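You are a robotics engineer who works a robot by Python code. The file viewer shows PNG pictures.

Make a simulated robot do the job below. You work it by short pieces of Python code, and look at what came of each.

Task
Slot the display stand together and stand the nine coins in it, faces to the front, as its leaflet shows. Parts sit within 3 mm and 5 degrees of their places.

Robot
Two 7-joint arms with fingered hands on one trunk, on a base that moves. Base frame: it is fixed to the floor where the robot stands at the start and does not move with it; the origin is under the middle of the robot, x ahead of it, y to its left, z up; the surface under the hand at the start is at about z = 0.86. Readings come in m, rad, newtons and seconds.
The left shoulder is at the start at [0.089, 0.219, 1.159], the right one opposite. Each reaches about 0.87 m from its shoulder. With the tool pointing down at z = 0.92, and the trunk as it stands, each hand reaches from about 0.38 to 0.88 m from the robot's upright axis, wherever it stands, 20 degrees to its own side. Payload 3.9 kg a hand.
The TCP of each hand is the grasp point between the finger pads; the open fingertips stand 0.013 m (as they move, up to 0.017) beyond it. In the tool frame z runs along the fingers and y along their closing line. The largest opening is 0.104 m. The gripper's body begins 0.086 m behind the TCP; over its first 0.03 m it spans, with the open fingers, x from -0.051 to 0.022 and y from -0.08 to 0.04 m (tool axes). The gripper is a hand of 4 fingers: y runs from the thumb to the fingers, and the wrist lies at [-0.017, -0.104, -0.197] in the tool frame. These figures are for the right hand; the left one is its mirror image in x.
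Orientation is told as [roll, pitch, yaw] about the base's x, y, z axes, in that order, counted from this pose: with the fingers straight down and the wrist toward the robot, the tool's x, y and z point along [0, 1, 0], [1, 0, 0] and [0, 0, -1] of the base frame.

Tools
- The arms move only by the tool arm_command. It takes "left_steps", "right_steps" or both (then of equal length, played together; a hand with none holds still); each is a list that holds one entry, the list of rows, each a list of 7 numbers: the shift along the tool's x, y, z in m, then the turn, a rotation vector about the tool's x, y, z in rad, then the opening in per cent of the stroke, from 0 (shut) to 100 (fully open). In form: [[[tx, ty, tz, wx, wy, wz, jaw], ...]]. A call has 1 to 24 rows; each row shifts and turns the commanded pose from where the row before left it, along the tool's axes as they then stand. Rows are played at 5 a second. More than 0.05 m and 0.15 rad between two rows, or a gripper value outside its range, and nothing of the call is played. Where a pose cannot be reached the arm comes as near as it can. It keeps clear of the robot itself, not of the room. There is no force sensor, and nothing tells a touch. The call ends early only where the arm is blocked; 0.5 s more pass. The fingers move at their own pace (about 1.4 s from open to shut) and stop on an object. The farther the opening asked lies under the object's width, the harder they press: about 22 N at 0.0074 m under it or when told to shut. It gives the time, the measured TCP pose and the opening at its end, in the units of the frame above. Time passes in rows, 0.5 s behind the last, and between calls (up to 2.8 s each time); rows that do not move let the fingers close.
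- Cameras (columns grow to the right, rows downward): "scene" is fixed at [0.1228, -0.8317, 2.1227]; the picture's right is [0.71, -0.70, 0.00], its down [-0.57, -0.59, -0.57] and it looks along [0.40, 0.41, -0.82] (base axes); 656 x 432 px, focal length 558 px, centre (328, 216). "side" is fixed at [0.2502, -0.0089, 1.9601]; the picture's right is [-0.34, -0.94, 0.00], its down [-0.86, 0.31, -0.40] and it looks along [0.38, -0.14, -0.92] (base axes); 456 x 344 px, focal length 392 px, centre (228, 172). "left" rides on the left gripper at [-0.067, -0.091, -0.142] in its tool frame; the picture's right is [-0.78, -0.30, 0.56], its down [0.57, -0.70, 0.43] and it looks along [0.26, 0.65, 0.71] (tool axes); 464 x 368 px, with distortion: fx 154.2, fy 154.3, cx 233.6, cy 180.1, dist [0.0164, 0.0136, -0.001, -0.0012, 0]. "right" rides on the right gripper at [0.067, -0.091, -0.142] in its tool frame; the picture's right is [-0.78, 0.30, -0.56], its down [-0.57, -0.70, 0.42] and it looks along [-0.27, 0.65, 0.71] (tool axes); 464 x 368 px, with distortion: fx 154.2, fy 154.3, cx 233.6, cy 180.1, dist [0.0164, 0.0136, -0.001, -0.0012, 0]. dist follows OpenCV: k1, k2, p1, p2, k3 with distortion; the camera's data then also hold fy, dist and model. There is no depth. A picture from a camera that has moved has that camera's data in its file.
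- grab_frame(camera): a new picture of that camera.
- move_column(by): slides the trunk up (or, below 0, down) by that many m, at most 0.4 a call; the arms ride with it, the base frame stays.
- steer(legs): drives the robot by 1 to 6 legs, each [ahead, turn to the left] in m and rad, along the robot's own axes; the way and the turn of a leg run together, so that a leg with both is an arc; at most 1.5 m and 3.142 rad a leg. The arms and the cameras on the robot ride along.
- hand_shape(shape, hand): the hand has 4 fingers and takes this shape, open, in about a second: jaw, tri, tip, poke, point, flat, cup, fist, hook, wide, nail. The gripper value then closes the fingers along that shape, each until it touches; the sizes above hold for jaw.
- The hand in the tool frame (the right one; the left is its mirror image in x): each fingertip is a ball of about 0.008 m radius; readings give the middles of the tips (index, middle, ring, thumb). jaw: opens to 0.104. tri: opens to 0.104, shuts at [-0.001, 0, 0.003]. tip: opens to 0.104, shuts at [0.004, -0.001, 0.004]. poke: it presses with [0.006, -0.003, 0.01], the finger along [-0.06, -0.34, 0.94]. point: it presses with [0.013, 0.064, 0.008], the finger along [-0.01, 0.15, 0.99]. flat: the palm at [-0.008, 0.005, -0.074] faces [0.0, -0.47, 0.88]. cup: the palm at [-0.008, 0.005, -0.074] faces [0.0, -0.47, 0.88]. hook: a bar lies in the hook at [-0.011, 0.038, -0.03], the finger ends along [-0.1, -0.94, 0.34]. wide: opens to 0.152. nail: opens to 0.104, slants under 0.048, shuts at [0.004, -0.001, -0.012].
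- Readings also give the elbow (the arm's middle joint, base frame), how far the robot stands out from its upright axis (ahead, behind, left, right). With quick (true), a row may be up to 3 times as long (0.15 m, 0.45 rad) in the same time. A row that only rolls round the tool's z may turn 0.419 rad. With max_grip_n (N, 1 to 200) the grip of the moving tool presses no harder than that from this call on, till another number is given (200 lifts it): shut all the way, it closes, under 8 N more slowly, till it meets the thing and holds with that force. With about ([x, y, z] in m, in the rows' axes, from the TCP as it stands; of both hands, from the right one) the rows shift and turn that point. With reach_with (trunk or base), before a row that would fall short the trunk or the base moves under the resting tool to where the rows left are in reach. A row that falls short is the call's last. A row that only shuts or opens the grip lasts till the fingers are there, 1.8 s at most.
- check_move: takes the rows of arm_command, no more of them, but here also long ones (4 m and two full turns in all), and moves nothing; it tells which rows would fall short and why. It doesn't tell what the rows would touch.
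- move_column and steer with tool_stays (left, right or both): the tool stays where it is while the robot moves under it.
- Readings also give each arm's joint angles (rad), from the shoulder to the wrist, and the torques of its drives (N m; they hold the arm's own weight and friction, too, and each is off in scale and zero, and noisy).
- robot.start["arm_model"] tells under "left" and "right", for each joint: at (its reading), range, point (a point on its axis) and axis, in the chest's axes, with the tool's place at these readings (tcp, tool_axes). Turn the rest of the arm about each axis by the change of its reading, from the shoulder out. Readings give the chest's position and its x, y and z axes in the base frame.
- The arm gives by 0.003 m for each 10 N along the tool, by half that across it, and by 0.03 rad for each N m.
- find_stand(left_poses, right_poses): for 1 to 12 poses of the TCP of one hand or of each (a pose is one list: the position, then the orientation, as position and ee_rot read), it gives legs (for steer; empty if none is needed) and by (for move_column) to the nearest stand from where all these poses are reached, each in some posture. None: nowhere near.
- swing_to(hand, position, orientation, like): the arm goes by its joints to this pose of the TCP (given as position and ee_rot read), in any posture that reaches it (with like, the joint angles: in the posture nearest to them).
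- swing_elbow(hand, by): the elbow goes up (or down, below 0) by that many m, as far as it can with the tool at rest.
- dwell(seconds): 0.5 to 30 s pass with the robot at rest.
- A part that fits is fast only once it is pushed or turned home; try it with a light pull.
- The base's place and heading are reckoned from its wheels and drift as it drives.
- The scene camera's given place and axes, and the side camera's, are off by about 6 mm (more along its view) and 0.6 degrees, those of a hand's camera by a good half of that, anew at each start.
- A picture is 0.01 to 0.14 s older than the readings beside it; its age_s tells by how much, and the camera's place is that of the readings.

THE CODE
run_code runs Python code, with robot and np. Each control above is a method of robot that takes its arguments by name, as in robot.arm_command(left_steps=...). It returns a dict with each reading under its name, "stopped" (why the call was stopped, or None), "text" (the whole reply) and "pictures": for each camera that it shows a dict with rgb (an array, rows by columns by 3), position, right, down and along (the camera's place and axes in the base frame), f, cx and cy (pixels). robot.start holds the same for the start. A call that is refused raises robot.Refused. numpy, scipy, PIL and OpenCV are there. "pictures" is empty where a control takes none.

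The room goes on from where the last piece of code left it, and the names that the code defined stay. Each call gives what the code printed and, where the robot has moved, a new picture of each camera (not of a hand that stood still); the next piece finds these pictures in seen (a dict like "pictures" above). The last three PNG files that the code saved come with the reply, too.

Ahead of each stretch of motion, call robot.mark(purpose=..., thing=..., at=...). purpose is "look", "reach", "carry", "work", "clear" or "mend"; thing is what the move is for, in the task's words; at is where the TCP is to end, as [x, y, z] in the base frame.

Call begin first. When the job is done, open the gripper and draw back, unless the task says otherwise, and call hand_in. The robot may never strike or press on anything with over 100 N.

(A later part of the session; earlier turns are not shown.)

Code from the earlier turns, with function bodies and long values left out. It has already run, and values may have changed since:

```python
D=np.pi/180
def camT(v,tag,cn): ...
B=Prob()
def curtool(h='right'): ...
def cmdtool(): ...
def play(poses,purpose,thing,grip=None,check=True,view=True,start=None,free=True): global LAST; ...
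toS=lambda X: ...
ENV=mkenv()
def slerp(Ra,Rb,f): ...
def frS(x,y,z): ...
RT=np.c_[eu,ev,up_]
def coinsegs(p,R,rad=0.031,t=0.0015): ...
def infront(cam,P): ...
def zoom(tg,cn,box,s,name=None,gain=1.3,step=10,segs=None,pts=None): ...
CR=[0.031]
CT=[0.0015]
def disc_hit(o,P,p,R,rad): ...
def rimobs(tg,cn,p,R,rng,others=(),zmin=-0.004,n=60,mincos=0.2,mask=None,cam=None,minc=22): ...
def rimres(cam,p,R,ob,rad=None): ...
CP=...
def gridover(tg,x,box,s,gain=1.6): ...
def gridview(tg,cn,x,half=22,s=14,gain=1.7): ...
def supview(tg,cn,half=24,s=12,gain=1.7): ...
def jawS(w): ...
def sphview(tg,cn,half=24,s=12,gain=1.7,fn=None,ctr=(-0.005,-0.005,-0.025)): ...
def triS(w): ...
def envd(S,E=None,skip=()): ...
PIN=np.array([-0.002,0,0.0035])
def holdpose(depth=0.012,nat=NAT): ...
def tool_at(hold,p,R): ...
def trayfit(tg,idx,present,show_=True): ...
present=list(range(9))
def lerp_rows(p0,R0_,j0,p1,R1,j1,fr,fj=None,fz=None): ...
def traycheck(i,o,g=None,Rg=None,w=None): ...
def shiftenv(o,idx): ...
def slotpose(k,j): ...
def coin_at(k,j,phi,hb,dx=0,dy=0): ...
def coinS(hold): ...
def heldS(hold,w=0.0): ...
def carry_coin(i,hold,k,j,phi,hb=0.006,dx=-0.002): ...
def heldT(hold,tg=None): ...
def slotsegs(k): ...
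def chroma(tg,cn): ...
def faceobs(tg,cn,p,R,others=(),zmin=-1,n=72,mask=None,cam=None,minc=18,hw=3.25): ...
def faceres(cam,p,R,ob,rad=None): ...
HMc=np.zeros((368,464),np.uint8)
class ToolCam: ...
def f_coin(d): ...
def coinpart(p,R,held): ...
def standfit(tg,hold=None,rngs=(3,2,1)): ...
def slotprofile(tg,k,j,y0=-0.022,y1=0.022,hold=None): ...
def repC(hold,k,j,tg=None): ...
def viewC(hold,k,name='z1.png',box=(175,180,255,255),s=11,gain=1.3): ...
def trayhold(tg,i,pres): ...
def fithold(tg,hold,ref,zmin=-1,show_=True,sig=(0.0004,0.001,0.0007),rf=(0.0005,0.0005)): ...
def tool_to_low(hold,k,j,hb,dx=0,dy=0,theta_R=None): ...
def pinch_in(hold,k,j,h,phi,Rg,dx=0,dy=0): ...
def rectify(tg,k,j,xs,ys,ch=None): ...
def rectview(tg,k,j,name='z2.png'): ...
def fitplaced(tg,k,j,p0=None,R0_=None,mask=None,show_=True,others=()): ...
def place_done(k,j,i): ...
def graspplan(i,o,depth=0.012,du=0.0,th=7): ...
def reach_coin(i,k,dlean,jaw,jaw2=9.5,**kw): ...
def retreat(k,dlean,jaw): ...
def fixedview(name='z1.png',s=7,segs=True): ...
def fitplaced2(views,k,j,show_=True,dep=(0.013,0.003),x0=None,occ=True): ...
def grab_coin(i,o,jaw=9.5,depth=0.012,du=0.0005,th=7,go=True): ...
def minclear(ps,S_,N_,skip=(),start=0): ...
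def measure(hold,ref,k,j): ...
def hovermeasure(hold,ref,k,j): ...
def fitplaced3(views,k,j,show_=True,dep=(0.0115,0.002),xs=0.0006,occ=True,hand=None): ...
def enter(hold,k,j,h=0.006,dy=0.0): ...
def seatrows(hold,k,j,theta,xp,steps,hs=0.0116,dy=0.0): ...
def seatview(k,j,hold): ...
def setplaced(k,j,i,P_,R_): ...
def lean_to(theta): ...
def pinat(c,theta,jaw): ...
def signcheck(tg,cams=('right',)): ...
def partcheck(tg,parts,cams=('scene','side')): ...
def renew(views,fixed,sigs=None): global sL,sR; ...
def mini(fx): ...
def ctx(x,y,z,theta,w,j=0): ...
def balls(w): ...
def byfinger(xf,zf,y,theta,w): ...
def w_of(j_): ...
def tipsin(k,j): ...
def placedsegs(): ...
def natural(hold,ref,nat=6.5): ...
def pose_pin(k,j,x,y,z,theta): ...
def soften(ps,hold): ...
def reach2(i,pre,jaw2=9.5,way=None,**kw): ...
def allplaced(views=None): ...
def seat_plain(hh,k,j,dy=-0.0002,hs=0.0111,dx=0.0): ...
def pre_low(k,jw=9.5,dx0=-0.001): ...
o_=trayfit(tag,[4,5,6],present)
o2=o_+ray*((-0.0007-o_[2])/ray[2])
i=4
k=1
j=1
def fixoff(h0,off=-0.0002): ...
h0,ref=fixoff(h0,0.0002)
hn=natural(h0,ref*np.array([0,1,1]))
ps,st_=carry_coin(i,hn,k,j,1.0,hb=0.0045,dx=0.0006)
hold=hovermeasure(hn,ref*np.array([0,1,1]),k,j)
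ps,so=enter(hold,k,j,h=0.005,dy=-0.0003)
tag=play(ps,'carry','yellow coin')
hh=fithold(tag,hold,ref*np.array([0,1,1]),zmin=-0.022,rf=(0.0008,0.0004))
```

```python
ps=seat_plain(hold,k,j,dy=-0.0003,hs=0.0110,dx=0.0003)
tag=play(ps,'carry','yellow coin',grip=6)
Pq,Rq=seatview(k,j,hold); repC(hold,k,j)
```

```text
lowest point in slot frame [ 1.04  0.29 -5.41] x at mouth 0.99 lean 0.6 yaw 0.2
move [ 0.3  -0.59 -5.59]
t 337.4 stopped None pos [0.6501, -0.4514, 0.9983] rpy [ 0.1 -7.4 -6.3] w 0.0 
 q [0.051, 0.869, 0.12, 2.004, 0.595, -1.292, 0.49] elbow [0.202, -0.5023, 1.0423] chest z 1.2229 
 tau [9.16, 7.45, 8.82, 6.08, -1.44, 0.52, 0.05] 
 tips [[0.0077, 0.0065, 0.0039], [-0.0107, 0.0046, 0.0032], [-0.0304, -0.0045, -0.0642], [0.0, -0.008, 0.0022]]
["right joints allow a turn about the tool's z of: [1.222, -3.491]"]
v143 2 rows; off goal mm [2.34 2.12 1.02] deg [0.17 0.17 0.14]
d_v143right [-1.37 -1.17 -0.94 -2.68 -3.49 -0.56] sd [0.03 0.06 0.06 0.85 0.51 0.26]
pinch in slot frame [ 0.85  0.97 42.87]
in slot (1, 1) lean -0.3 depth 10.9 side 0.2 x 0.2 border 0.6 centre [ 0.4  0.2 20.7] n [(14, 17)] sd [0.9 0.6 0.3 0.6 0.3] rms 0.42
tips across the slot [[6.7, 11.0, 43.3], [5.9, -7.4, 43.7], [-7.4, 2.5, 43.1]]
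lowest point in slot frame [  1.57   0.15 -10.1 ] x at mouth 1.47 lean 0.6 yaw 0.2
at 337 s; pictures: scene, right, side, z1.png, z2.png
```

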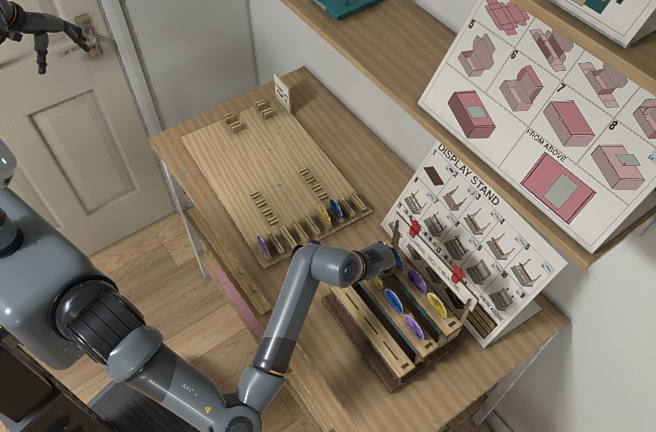

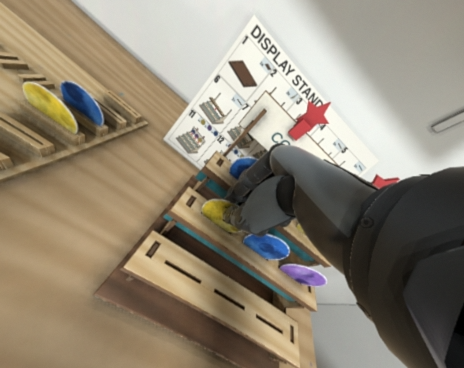

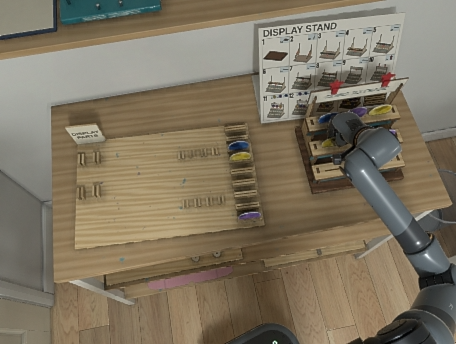

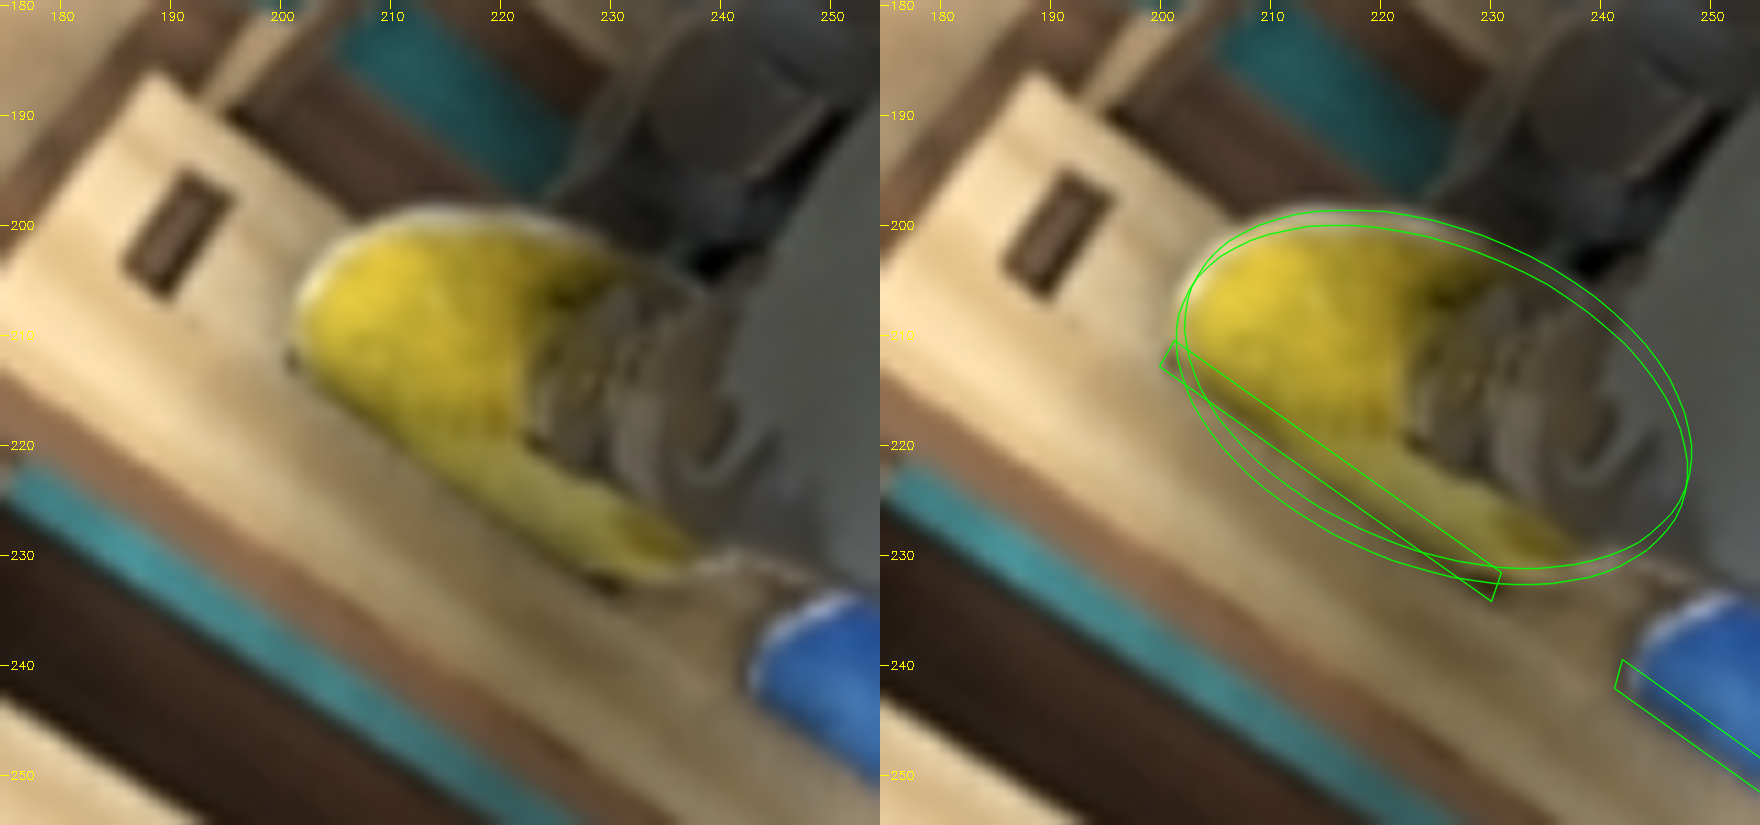

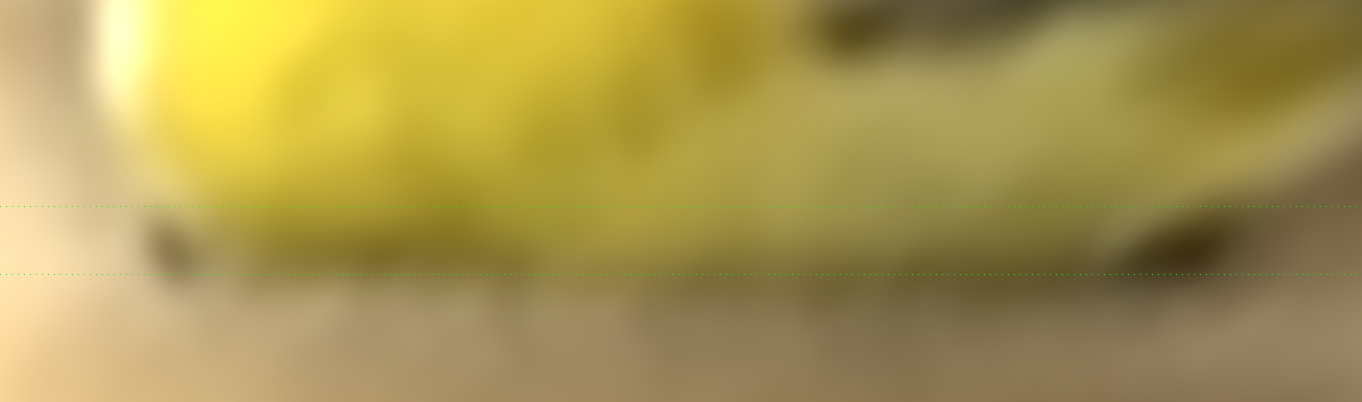

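```python
pc,Rc=cmdtool()
tag=play([(pc,Rc,9.5)],'clear','yellow coin',start=(pc,Rc))
Pq,Rq=seatview(k,j,hold)
for kk,jj in ((1,0),(1,-1)): fitplaced3([(tag,'right',HMc)],kk,jj,dep=(0.011,0.0005))
```

```text
t 338.8 stopped None pos [0.6502, -0.4515, 0.9985] rpy [ 0.1 -7.4 -6.3] w 0.0099 
 q [0.051, 0.869, 0.12, 2.004, 0.595, -1.292, 0.49] elbow [0.202, -0.5023, 1.0423] chest z 1.2229 
 tau [9.12, 7.59, 8.67, 5.96, -1.46, 0.52, 0.0] 
 tips [[0.0084, 0.0135, 0.0047], [-0.0105, 0.012, 0.0046], [-0.0304, -0.0076, -0.055], [-0.0002, -0.0146, 0.003]]
["right joints allow a turn about the tool's z of: [1.222, -3.491]"]
v144 1 rows; off goal mm [2.16 1.93 0.89] deg [0.27 0.12 0.4 ]
d_v144right [-1.31 -1.21 -0.9  -2.73 -3.3  -0.7 ] sd [0.03 0.06 0.06 0.85 0.52 0.26]
pinch in slot frame [ 0.95  0.93 43.05]
in slot (1, 1) lean -0.4 depth 10.9 side 0.5 x 0.1 border 0.5 centre [ 0.3  0.5 20.6] n [(15, 18)] sd [0.8 0.6 0.3 0.6 0.3] rms 0.33
tips across the slot [[13.8, 12.2, 43.7], [13.5, -6.8, 43.5], [-13.7, 1.8, 41.6]]
in slot (1, 0) lean 0.6 depth 11.0 side 0.4 x 0.5 border 0.6 centre [ 0.2  0.4 20.5] n [(13, 32)] sd [0.7 0.4 0.5 0.6 0.2] rms 0.33
in slot (1, -1) lean 3.0 depth 12.1 side -2.8 x 0.0 border 0.4 centre [-1.3 -2.8 19.4] n [(27, 47)] sd [0.6 0.8 1.2 0.5 0.3] rms 0.94
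at 339 s; pictures: scene, right, side, z1.png, z2.png
```

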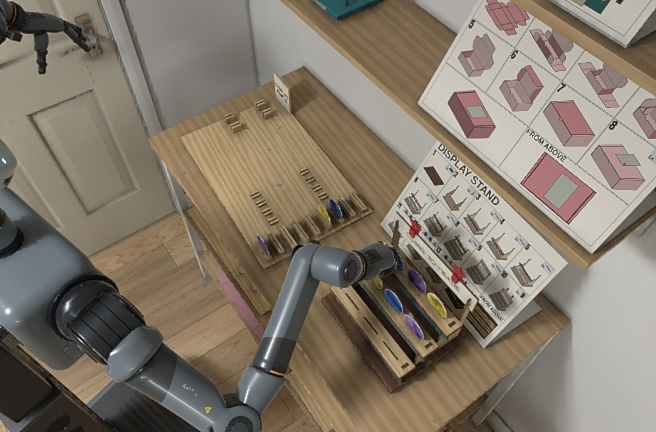

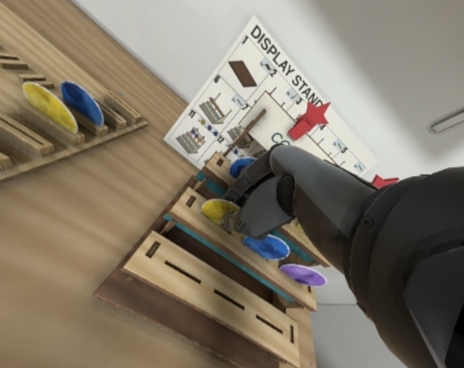

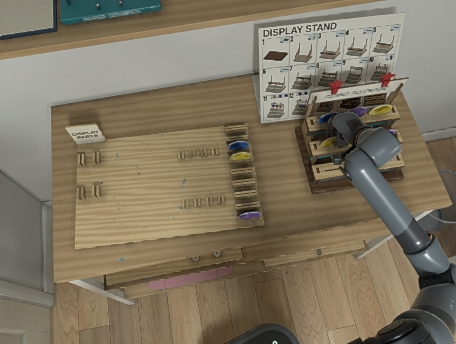

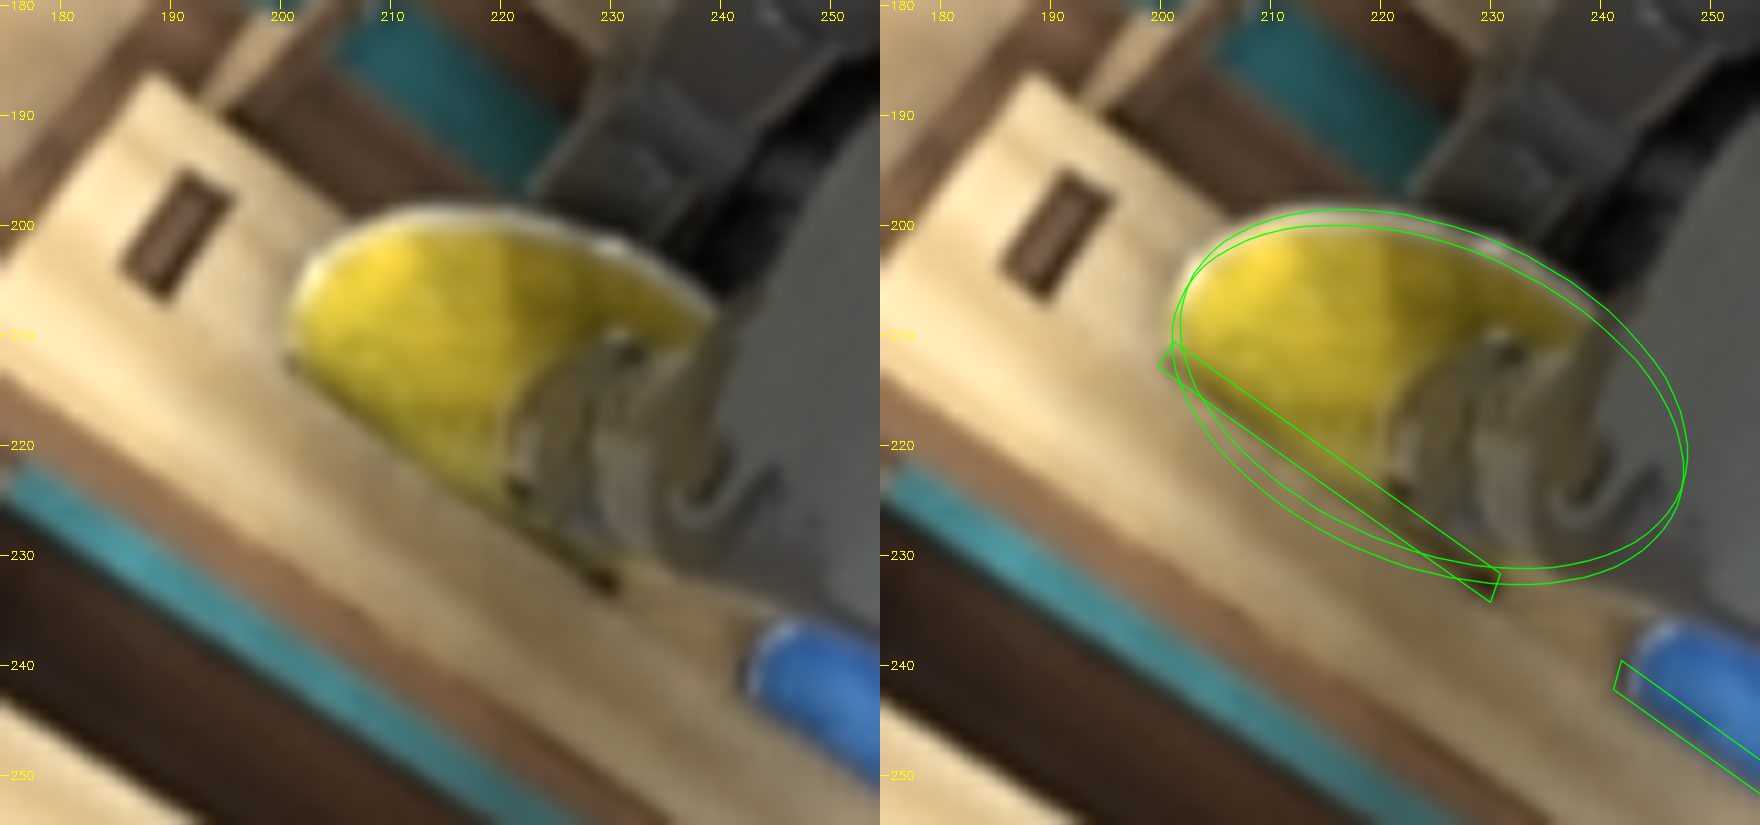

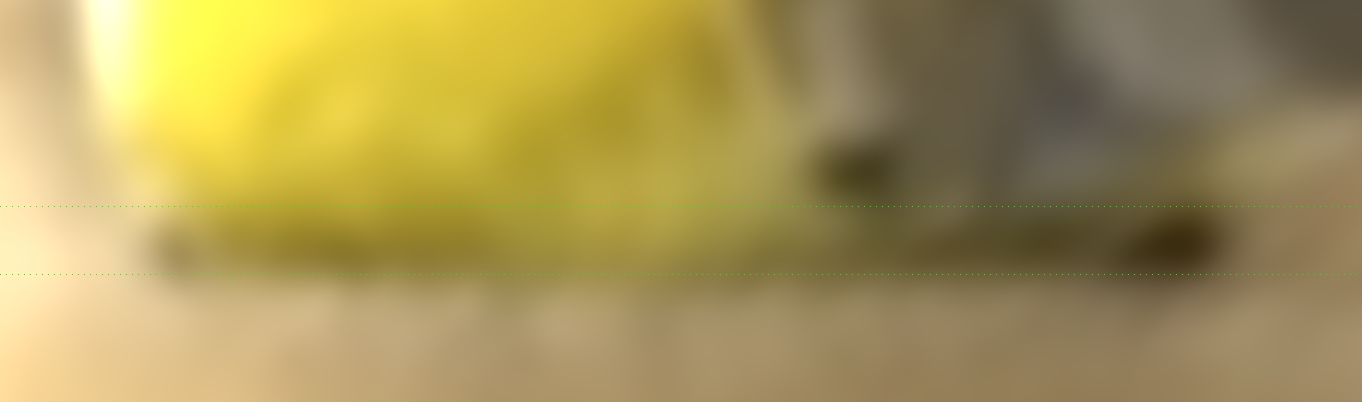

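```python
setplaced(k,j,i,Pq,Rq)
OT=RT@np.array([0.0018,0.001,-0.0007])
pre,st_=pre_low(k,dx0=-0.0003)
g_,Rg_=graspplan(6,OT); R0_=pre[-1][1]
way=[(frS(-15,112,150),slerp(R0_,Rg_,0.1),9.5),(frS(-2,205,134),slerp(R0_,Rg_,0.6),9.5)]
ps=reach2(6,pre,way=way)
for q_ in ps: print(np.round(toS(q_[0])*1000,1),round(np.arcsin(q_[1][2,1])/D,1),round(q_[2],1))
minclear(ps,*triS(0.011),start=0);minclear(ps[:-2],*triS(0.011),start=2)
```

```text
[ -9.1  76.3 125.1] 7.5 9.5
[ -9.9  76.3 136.1] 7.5 9.5
[-12.1  81.3 150.1] 7.5 9.5
[-13.2  93.1 150.1] 7.5 9.5
[-13.6 121.4 148.3] 7.4 9.5
[ -7.5 165.2 140.8] 7.3 9.5
[  2.9 207.4 132.1] 7.2 9.5
[ 19.7 247.2 121.6] 7.1 9.5
[ 39.6 285.8 110.3] 7.1 9.5
[ 59.3 324.1  98.7] 7.0 9.5
[ 64.1 333.3  78.1] 7.0 9.5
[ 64.1 333.3  66.3] 7.0 9.5
margin 0.42; index-placed11 4@0; thumb-placed11 4@0; middle-placed11 5@0; thumb-coin6 6@11; middle-placed21 10@0; middle-coin6 11@11; index-coin6 11@11; thumb-coin5 17@11
margin 0.42; middle-placed11 15@2; thumb-placed11 16@2; index-placed11 16@2; middle-placed21 20@2
at 339 s; pictures: none, as the robot has not moved
```

```python
tag=play(ps,'reach','blue coin',start=st_)
o_=trayfit(tag,[5,6],present); traycheck(6,o_)
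allplaced()
zoom(tag,'right',(170,170,280,280),7,name='z2.png',segs=sum([coinsegs(CP[i_][0]+o_,CP[i_][1],CR[0],CT[0]) for i_ in present],[]))
grab_coin(6,o_,go=False);
```

```text
t 341.6 stopped None pos [0.7649, -0.2107, 0.9434] rpy [  0.   -6.9 -11.9] w 0.0099 
 q [0.632, 0.522, -0.531, 1.531, 0.152, -1.342, 0.956] elbow [0.3476, -0.3717, 1.0382] chest z 1.2229 
 tau [15.22, 4.03, 7.6, 7.14, -1.87, 0.38, 0.09] 
 tips [[0.0084, 0.0135, 0.0047], [-0.0105, 0.012, 0.0046], [-0.0303, -0.0076, -0.0536], [-0.0002, -0.0146, 0.003]]
["right joints allow a turn about the tool's z of: [1.571, -2.094]"]
v145 12 rows; off goal mm [0.84 2.25 2.1 ] deg [0.14 0.13 0.35]
coins seen shifted (u,v,z) mm [2.37 0.76 0.54] n {5: 21, 6: 8} rms 0.43
tips against the coin (u,v,z over its top) mm [[13.6, 12.3, 12.6], [12.2, -6.6, 12.5], [-14.5, 3.6, 10.9]]
in slot (2, 0) lean 1.0 depth 11.3 side -0.5 x -0.2 border 0.6 centre [-0.7 -0.5 20.3] n [(11, 0), (10, 0)] sd [0.9 0.5 0.8 0.6 0.4] rms 0.35
in slot (2, -1) lean 5.1 depth 11.3 side 1.9 x -0.5 border 0.6 centre [-2.8  1.9 20.2] n [(11, 0), (11, 0)] sd [1.  0.5 0.9 0.8 0.4] rms 0.60
in slot (2, 1) lean 4.2 depth 11.3 side 1.9 x -0.2 border 0.6 centre [-2.   1.9 20.2] n [(11, 0), (11, 0)] sd [0.8 0.5 0.7 0.6 0.4] rms 0.27
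in slot (1, -1) lean 4.8 depth 11.3 side -0.2 x -0.2 border 0.6 centre [-2.3 -0.2 20.2] n [(11, 0), (9, 0)] sd [0.8 0.5 1.  0.6 0.4] rms 0.30
in slot (1, 0) lean 0.1 depth 11.2 side 0.6 x -0.2 border 0.6 centre [-0.2  0.6 20.3] n [(11, 0), (11, 0)] sd [0.9 0.5 0.7 0.6 0.4] rms 0.26
in slot (1, 1) lean 0.5 depth 11.3 side 1.5 x -0.3 border 0.6 centre [-0.5  1.5 20.2] n [(11, 0), (11, 0)] sd [0.9 0.5 0.9 0.7 0.4] rms 0.48
move [  0.4  -1.9 -24.2] clear: thumb-coin5 2; thumb-holders 14; index-holders 16
at 342 s; pictures: scene, right, side, z2.png
```

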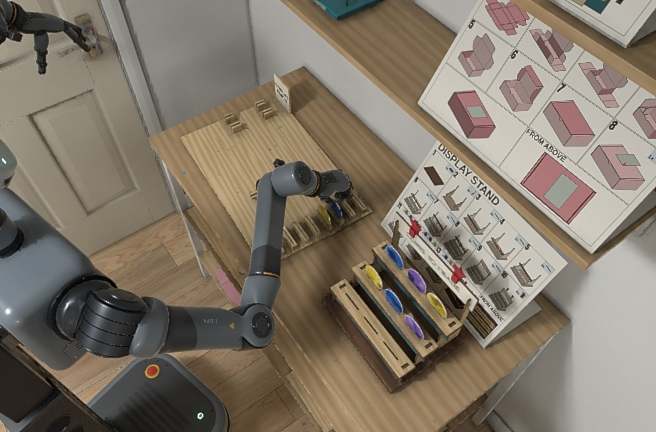

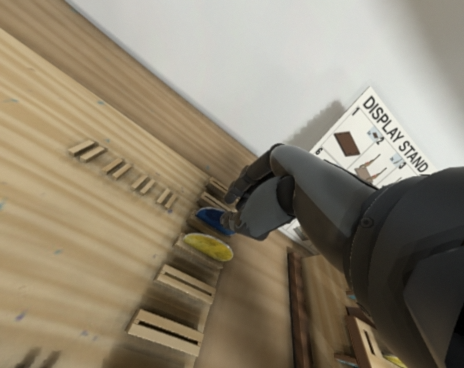

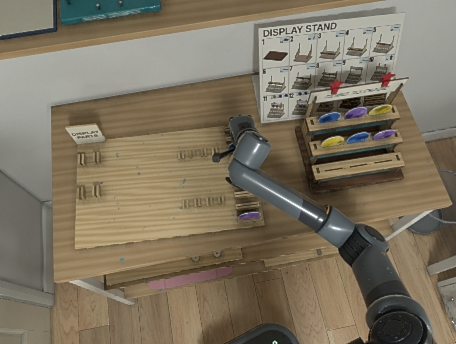

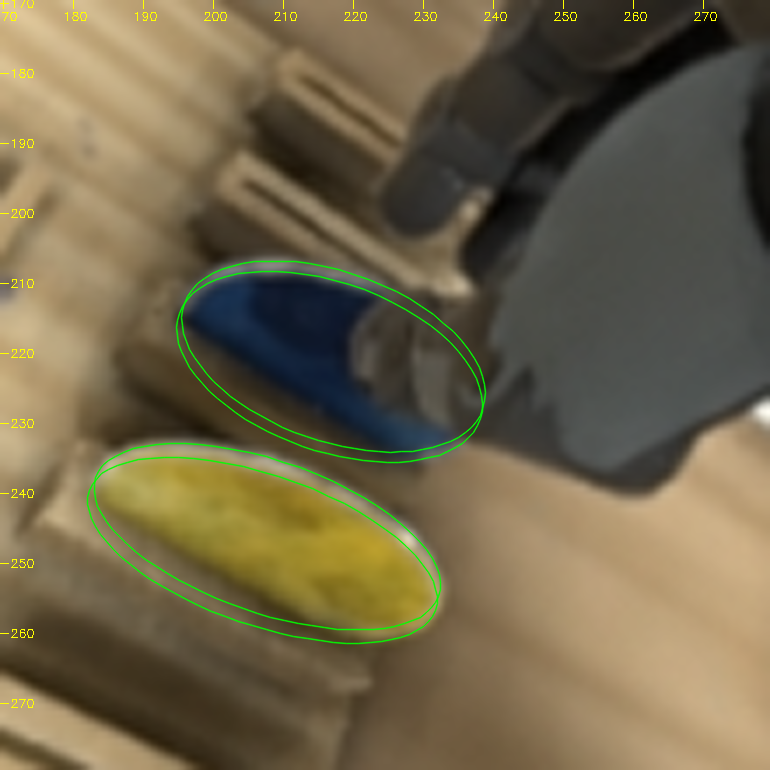

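```python
i=6;k=0;j=-1
tag=grab_coin(i,o_,du=0.0008)
present.remove(i); ENV.pop('coin%d'%i); h0=trayhold(tag,i,present); h0,ref=fixoff(h0,-0.0001)
zoom(tag,'right',(170,170,280,280),7,name='z2.png',segs=coinsegs(*heldT(h0),CR[0],CT[0]))
hn=natural(h0,ref*np.array([0,1,1]))
ps,st_=carry_coin(i,hn,k,j,1.0,hb=0.0045,dx=0.0006)
for q_ in ps: print(np.round(toS(q_[0])*1000,1),round(np.arcsin(q_[1][2,1])/D,1))
minclear(ps,*heldS(hn),start=3)
minclear(ps[:-2],*heldS(hn),start=3)
```

```text
move [  0.7  -1.9 -24.2] clear: thumb-coin5 2; thumb-holders 14; index-holders 16
t 343.9 stopped None pos [0.7655, -0.2137, 0.9207] rpy [  0.   -6.9 -11.9] w 0.0 
 q [0.609, 0.525, -0.559, 1.496, 0.14, -1.286, 0.983] elbow [0.3421, -0.3753, 1.0335] chest z 1.223 
 tau [15.49, 3.65, 7.45, 7.13, -1.76, 0.31, 0.03] 
 tips [[0.0075, 0.0048, 0.0042], [-0.0111, 0.006, 0.0042], [-0.0299, -0.0073, -0.0596], [0.0006, -0.008, 0.003]]
["right joints allow a turn about the tool's z of: [1.571, -1.92]"]
v146 5 rows; off goal mm [-0.34  0.75 -0.64] deg [0.01 0.07 0.33]
coins seen shifted (u,v,z) mm [1.64 0.81 0.33] n {5: 9} rms 0.39
in tray: hold [-2.  -3.6 21.6] pitch 7.5 yaw 0.2 PIN in coin: depth 13.1 side -0.0 off 1.1 tips mid [-0.6 -1.3  3.6] n 18 moved [ 0.1 -0.1  0.   0.2 -0.1]
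ref [-0.1   0.76 19.99] depth 11.6
[ 64.8 331.8  49.3] 7.1
[ 64.8 331.8  60.2] 7.1
[ 64.4 331.4  86.1] 7.1
[ 48.8 317.  108.1] 7.1
[ 14.9 285.6 111.5] 7.2
[-19.3 253.8 114.3] 7.3
[-53.  221.9 117.1] 7.3
[-76.4 185.7 118.7] 7.4
[-85.9 143.6 118.8] 7.4
[-84.9  97.2 117.6] 7.5
[-83.3  50.5 116.4] 7.5
[-81.6   3.8 115.2] 7.5
[-79.2 -37.8 112.6] 7.5
[-73.1 -61.7 104.2] 7.5
[-70.1 -71.3 100. ] 7.5
margin 0.18; COIN-shelf0 5@14; middle-placed1-1 16@14
margin 0.18; COIN-shelf0 17@12
at 344 s; pictures: scene, right, side, z2.png
```

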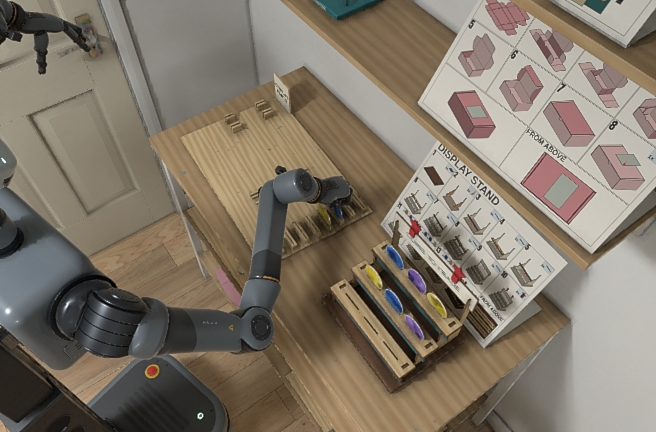

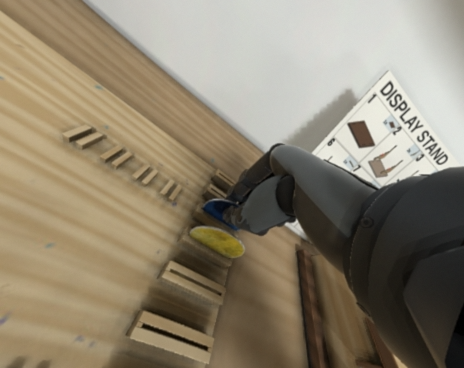

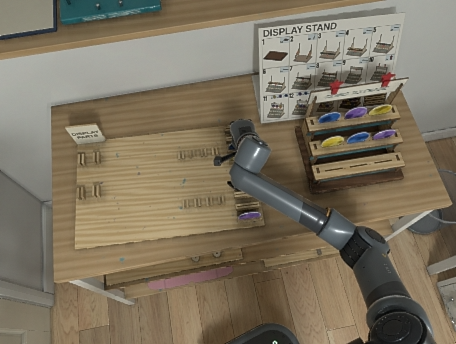

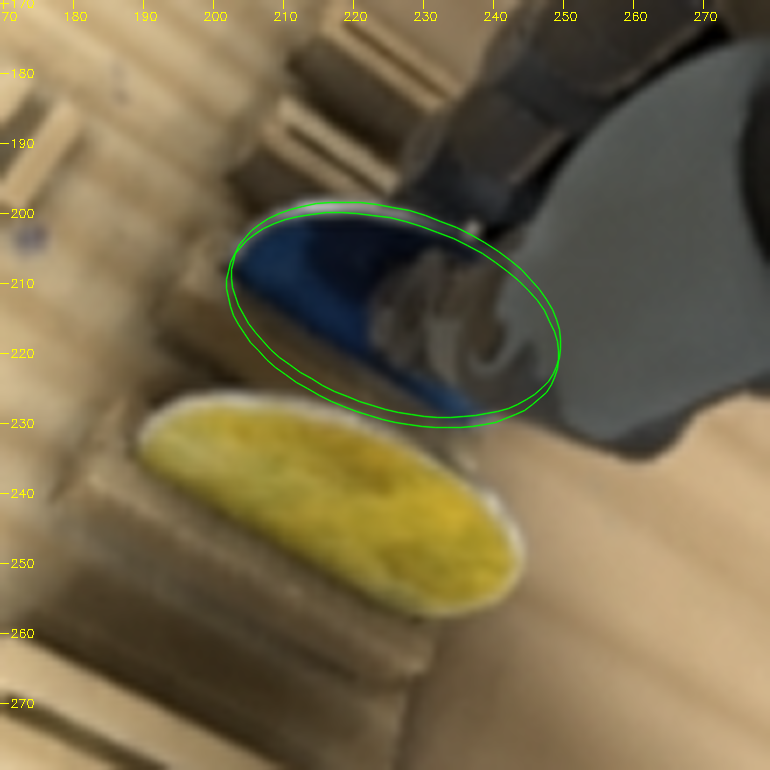

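```python
tag=play(ps,'carry','blue coin',start=st_)
hold=hovermeasure(hn,ref*np.array([0,1,1]),k,j)
for kk,jj in ((2,1),(2,0),(1,1),(1,0)): fitplaced3([(tag,'right',HMc)],kk,jj,dep=(0.011,0.0005))
```

```text
t 347.3 stopped None pos [0.564, -0.5896, 0.976] rpy [ -0.3  -7.4 -10.1] w 0.0 
 q [-0.302, 0.848, 0.496, 1.998, 0.794, -1.169, 0.236] elbow [0.1096, -0.5132, 1.0469] chest z 1.2251 
 tau [4.84, 8.25, 8.44, 6.19, -1.32, 0.67, 0.09] 
 tips [[0.0075, 0.0048, 0.0042], [-0.0111, 0.006, 0.0042], [-0.0298, -0.0054, -0.0641], [0.0006, -0.008, 0.003]]
["right joints allow a turn about the tool's z of: [1.571, -3.316]"]
v147 15 rows; off goal mm [ 2.6   0.42 -0.25] deg [-0.12  0.11 -0.23]
hold [-2.7 -2.2 23.4] pitch 6.3 yaw 0.3 depth 11.5 side 0.7 off 0.0 border 0.52 n 17 49 rms 0.20 sd [0.3 0.3 0.5 0.5 0.7 0.4]
d_v147right [-2.32 -2.12 -2.05  1.36 -1.   -1.47] sd [0.07 0.05 0.09 0.51 0.47 0.38]
lowest point in slot frame [-0.2  -1.89  4.93] x at mouth -0.10 lean 1.1 yaw -0.0
slit [[-0.27, 3.55, 11.0], [-0.16, 3.6, 23.0], [-0.09, 3.62, 23.0]]
in slot (2, 1) lean 5.0 depth 10.7 side 1.9 x 0.3 border 0.6 centre [-2.   1.9 20.8] n [(14, 47)] sd [1.2 0.4 0.3 0.6 0.2] rms 0.52
in slot (2, 0) lean -1.1 depth 11.2 side -1.1 x 0.1 border 0.3 centre [ 0.6 -1.1 20.3] n [(9, 47)] sd [2.  0.4 0.2 0.6 0.2] rms 0.39
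in slot (1, 1) lean -0.2 depth 12.1 side 2.4 x 1.9 border 0.6 centre [ 2.   2.4 19.5] n [(27, 47)] sd [1.1 0.6 0.4 1.3 0.2] rms 0.76
in slot (1, 0) lean -1.9 depth 11.6 side 0.9 x 0.1 border 0.4 centre [ 0.9  0.9 20. ] n [(26, 47)] sd [1.1 0.5 0.1 0.6 0.2] rms 0.37
at 347 s; pictures: scene, right, side, z1.png, z2.png
```

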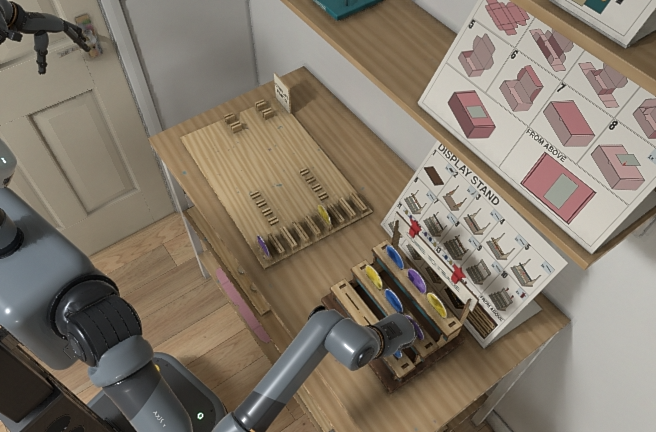

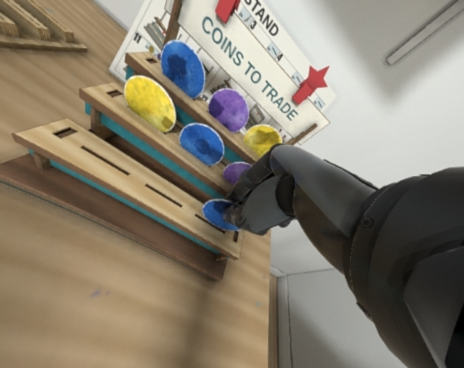

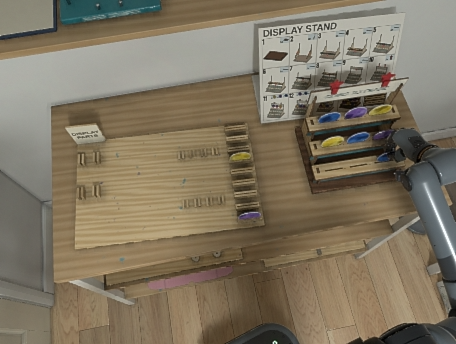

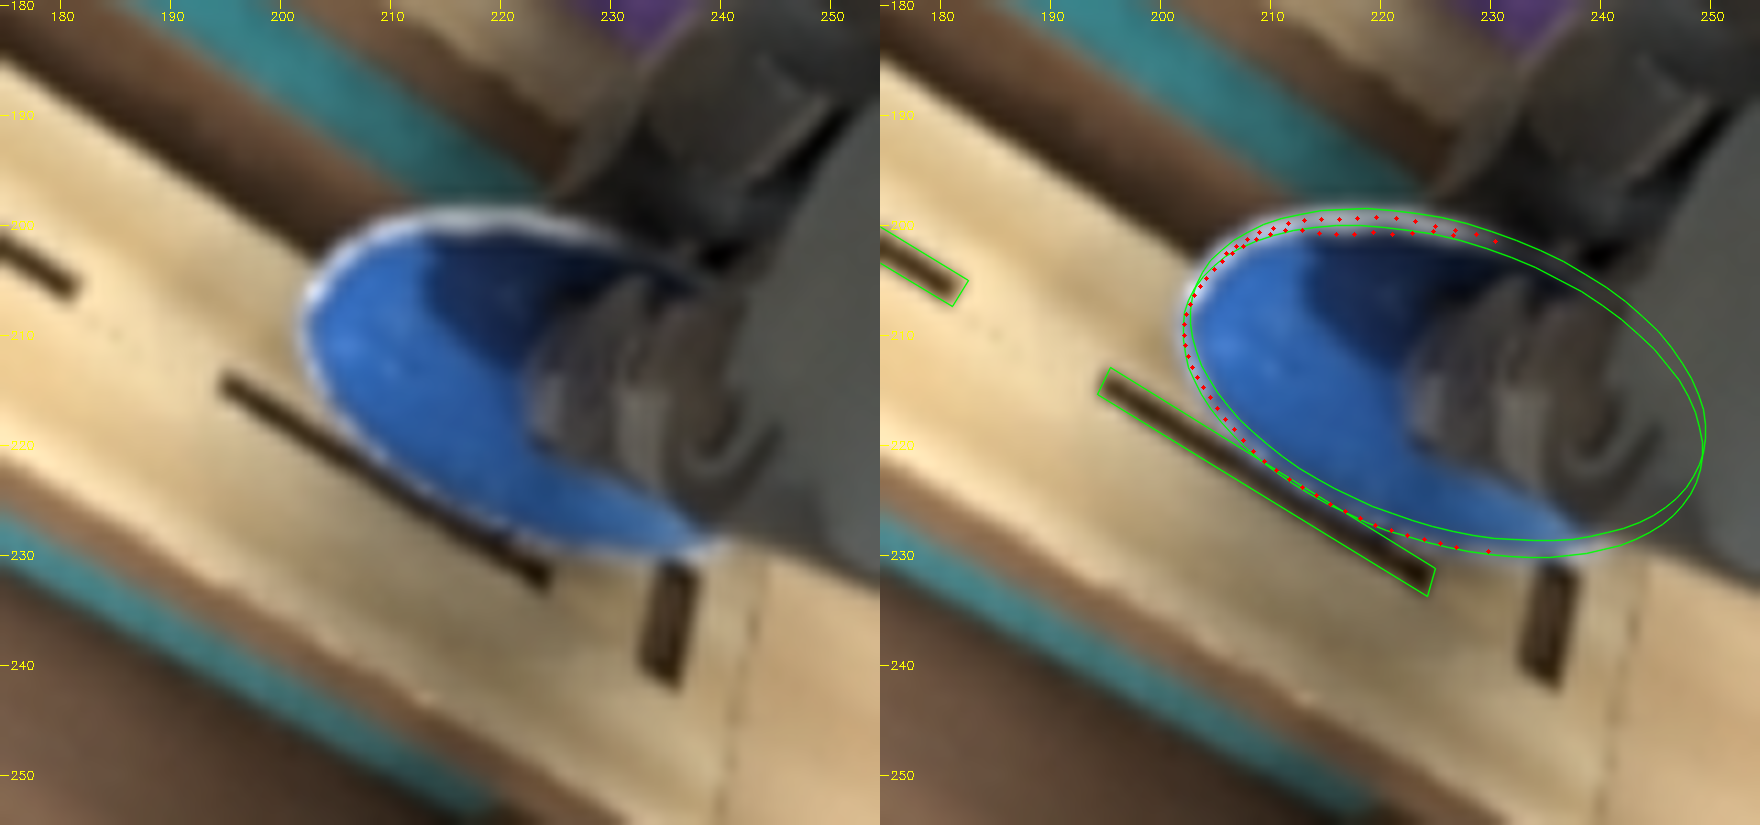

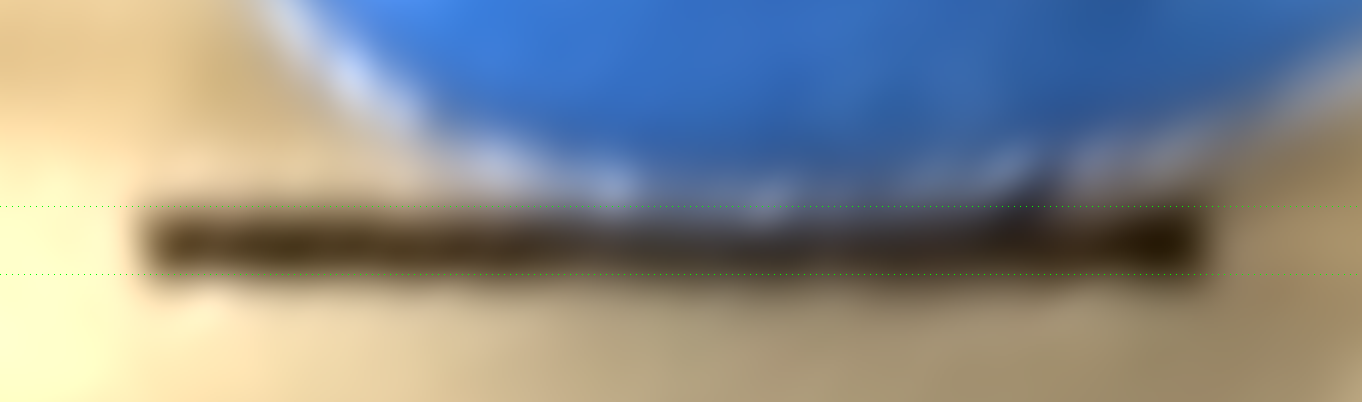

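```python
ps,so=enter(hold,k,j,h=0.005,dy=0.0)
tag=play(ps,'carry','blue coin')
standfit(tag,hold)
hh=fithold(tag,hold,ref*np.array([0,1,1]),zmin=-0.022,rf=(0.0008,0.0004)); repC(hh,k,j); repC(hold,k,j); viewC(hold,k); rectview(tag,k,j)
print(tipsin(k,j))
```

```text
lowest point in slot frame [-0.2  -1.89  4.93] x at mouth -0.10 lean 1.1 yaw -0.0
slit -0.16 [[1.0, 1.6, -2.0], [1.2, 1.9, -3.9], [1.2, 1.9, -6.9], [1.2, 1.9, -9.9]]
t 348.4 stopped None pos [0.5655, -0.5868, 0.9685] rpy [-0.2 -7.3 -9.6] w 0.0 
 q [-0.3, 0.838, 0.475, 1.988, 0.784, -1.148, 0.227] elbow [0.1073, -0.5109, 1.0432] chest z 1.2251 
 tau [4.67, 8.15, 8.67, 6.01, -1.35, 0.68, -0.01] 
 tips [[0.0075, 0.0048, 0.0042], [-0.0111, 0.006, 0.0042], [-0.0293, -0.0038, -0.0646], [0.0006, -0.008, 0.003]]
["right joints allow a turn about the tool's z of: [1.571, -3.316]"]
v148 4 rows; off goal mm [1.76 2.42 0.01] deg [0.02 0.09 0.59]
d_v148right [-1.86  0.52 -1.66 -0.57 -1.48 -0.15] sd [0.07 0.05 0.09 0.5  0.5  0.4 ]
hold [-2.3 -2.6 23.4] pitch 7.4 yaw 0.0 depth 11.5 side 0.3 off -0.0 border 0.53 n 18 25 rms 0.21 sd [0.5 0.4 0.5 1.  1.  0.4]
lowest point in slot frame [ 0.75  0.85 -4.3 ] x at mouth 0.75 lean -0.0 yaw 0.2
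lowest point in slot frame [ 1.72  0.44 -4.31] x at mouth 1.63 lean 1.1 yaw 0.4
[[5.6, 10.8, 47.2], [6.8, -7.8, 47.4], [-7.3, 3.8, 46.7]]
at 348 s; pictures: scene, right, side, z1.png, z2.png
```

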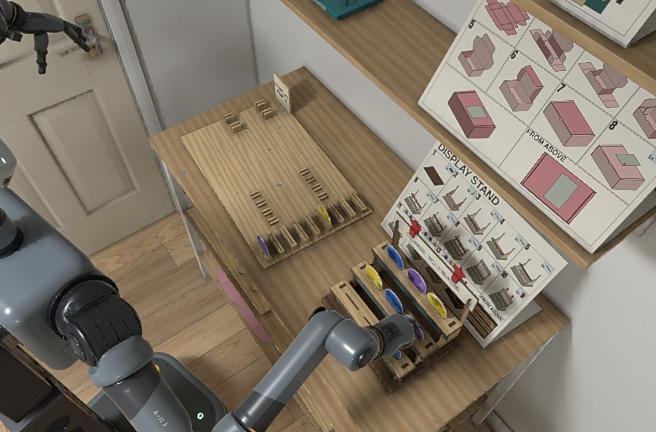

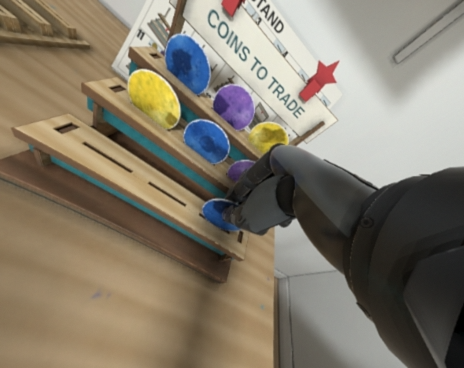

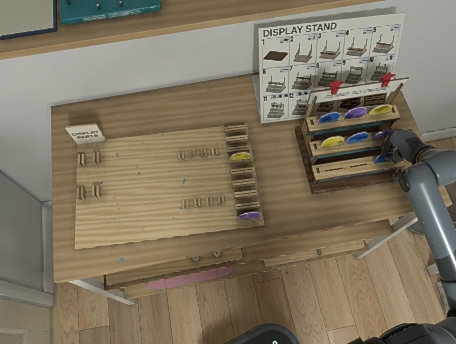

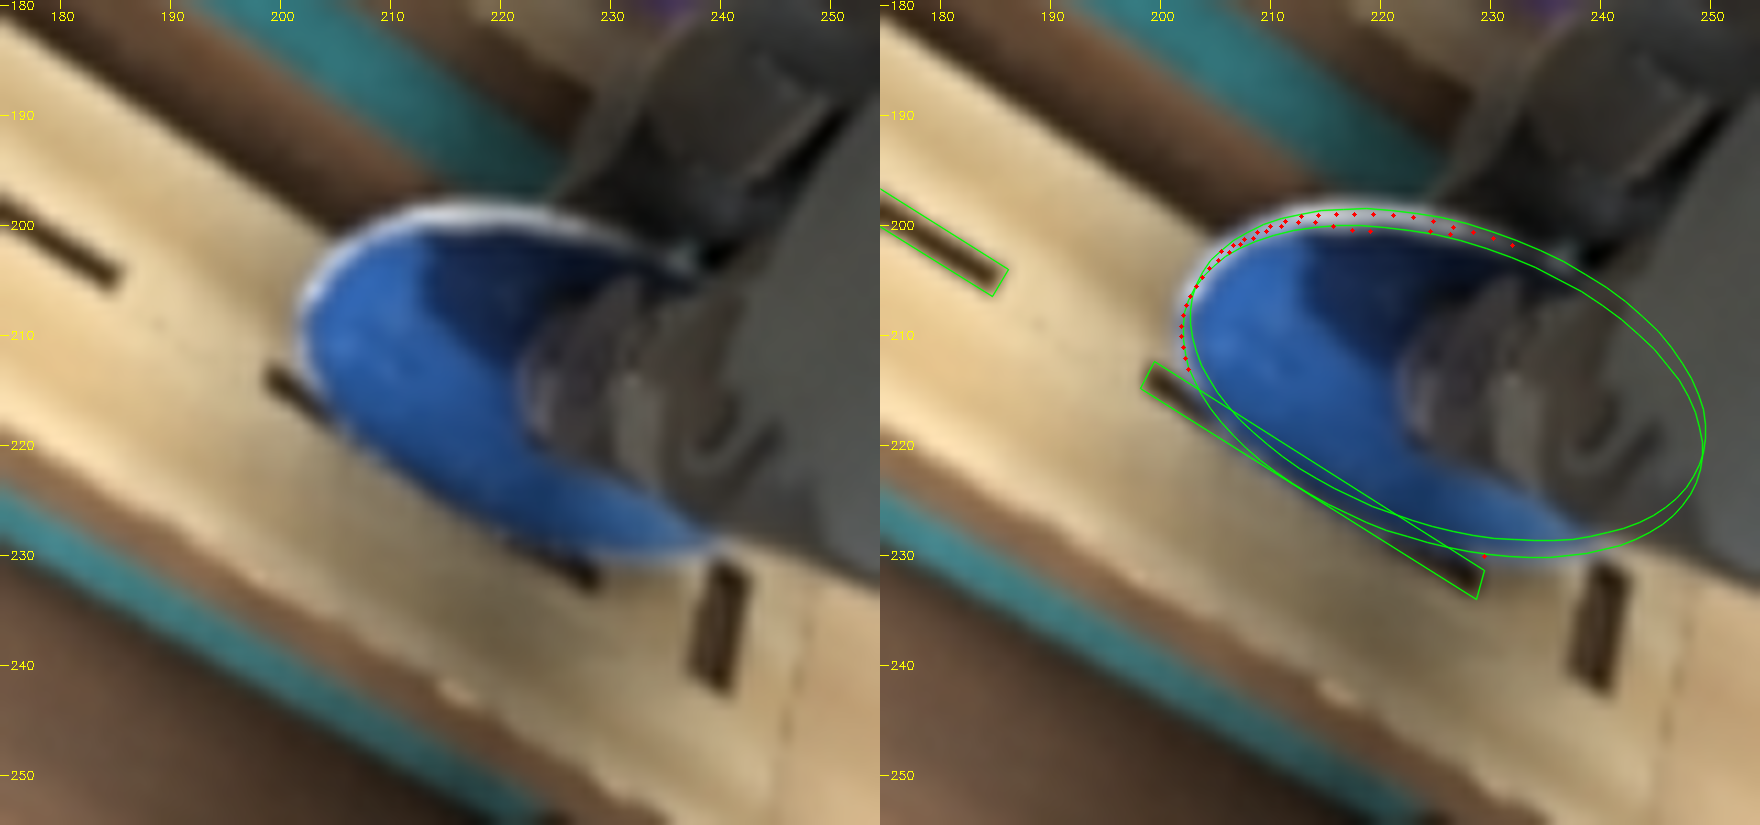

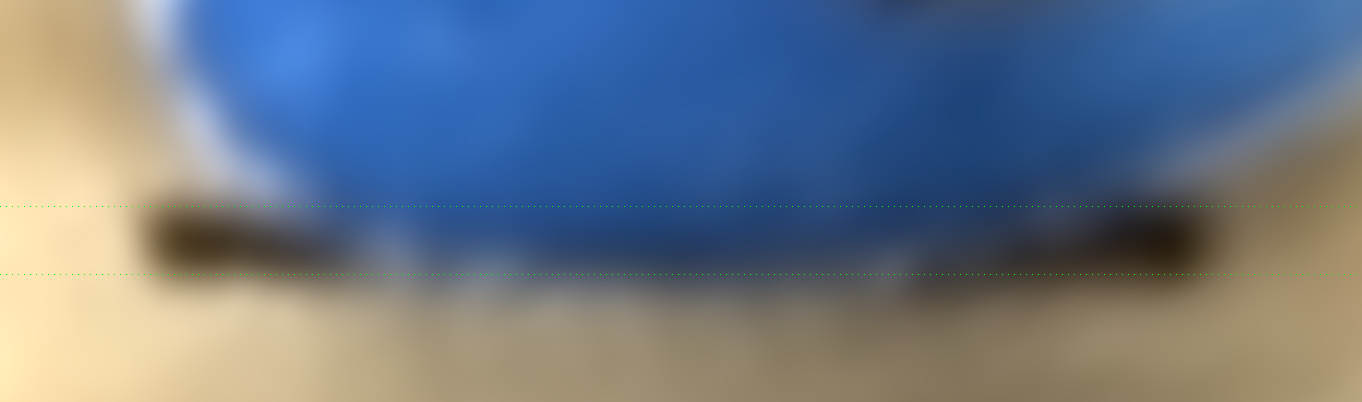

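```python
ps=seat_plain(hh,k,j,dy=0.0001,hs=0.0110,dx=-0.0003)
tag=play(ps,'carry','blue coin',grip=6)
Pq,Rq=seatview(k,j,hh); repC(hh,k,j)
```

```text
lowest point in slot frame [ 0.75  0.85 -4.3 ] x at mouth 0.75 lean -0.0 yaw 0.2
move [-0.3  -0.75 -6.7 ]
t 349.3 stopped None pos [0.5657, -0.5872, 0.9618] rpy [-0.2 -7.3 -9.6] w 0.0 
 q [-0.304, 0.829, 0.466, 1.979, 0.775, -1.133, 0.22] elbow [0.1054, -0.5106, 1.0443] chest z 1.2251 
 tau [4.88, 8.32, 8.17, 5.61, -1.02, 0.42, 0.03] 
 tips [[0.0067, 0.0059, 0.004], [-0.0111, 0.006, 0.0042], [-0.0293, -0.0038, -0.0646], [0.0006, -0.008, 0.003]]
["right joints allow a turn about the tool's z of: [3.665, -3.316]"]
v149 2 rows; off goal mm [ 2.    2.07 -1.02] deg [ 0.13 -0.02  0.14]
d_v149right [-1.59 -0.75 -1.65  1.26 -4.12  0.19] sd [0.07 0.06 0.1  0.53 0.55 0.42]
pinch in slot frame [ 0.15  0.92 40.07]
in slot (0, -1) lean 0.3 depth 11.0 side 0.3 x 0.0 border 0.2 centre [-0.1  0.3 20.6] n [(16, 17)] sd [0.8 0.6 0.3 0.6 0.3] rms 0.33
tips across the slot [[6.1, 9.6, 40.3], [6.2, -8.2, 40.2], [-7.9, 3.5, 39.5]]
lowest point in slot frame [  0.13   0.49 -11.51] x at mouth 0.14 lean -0.0 yaw 0.1
at 349 s; pictures: scene, right, side, z1.png, z2.png
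```

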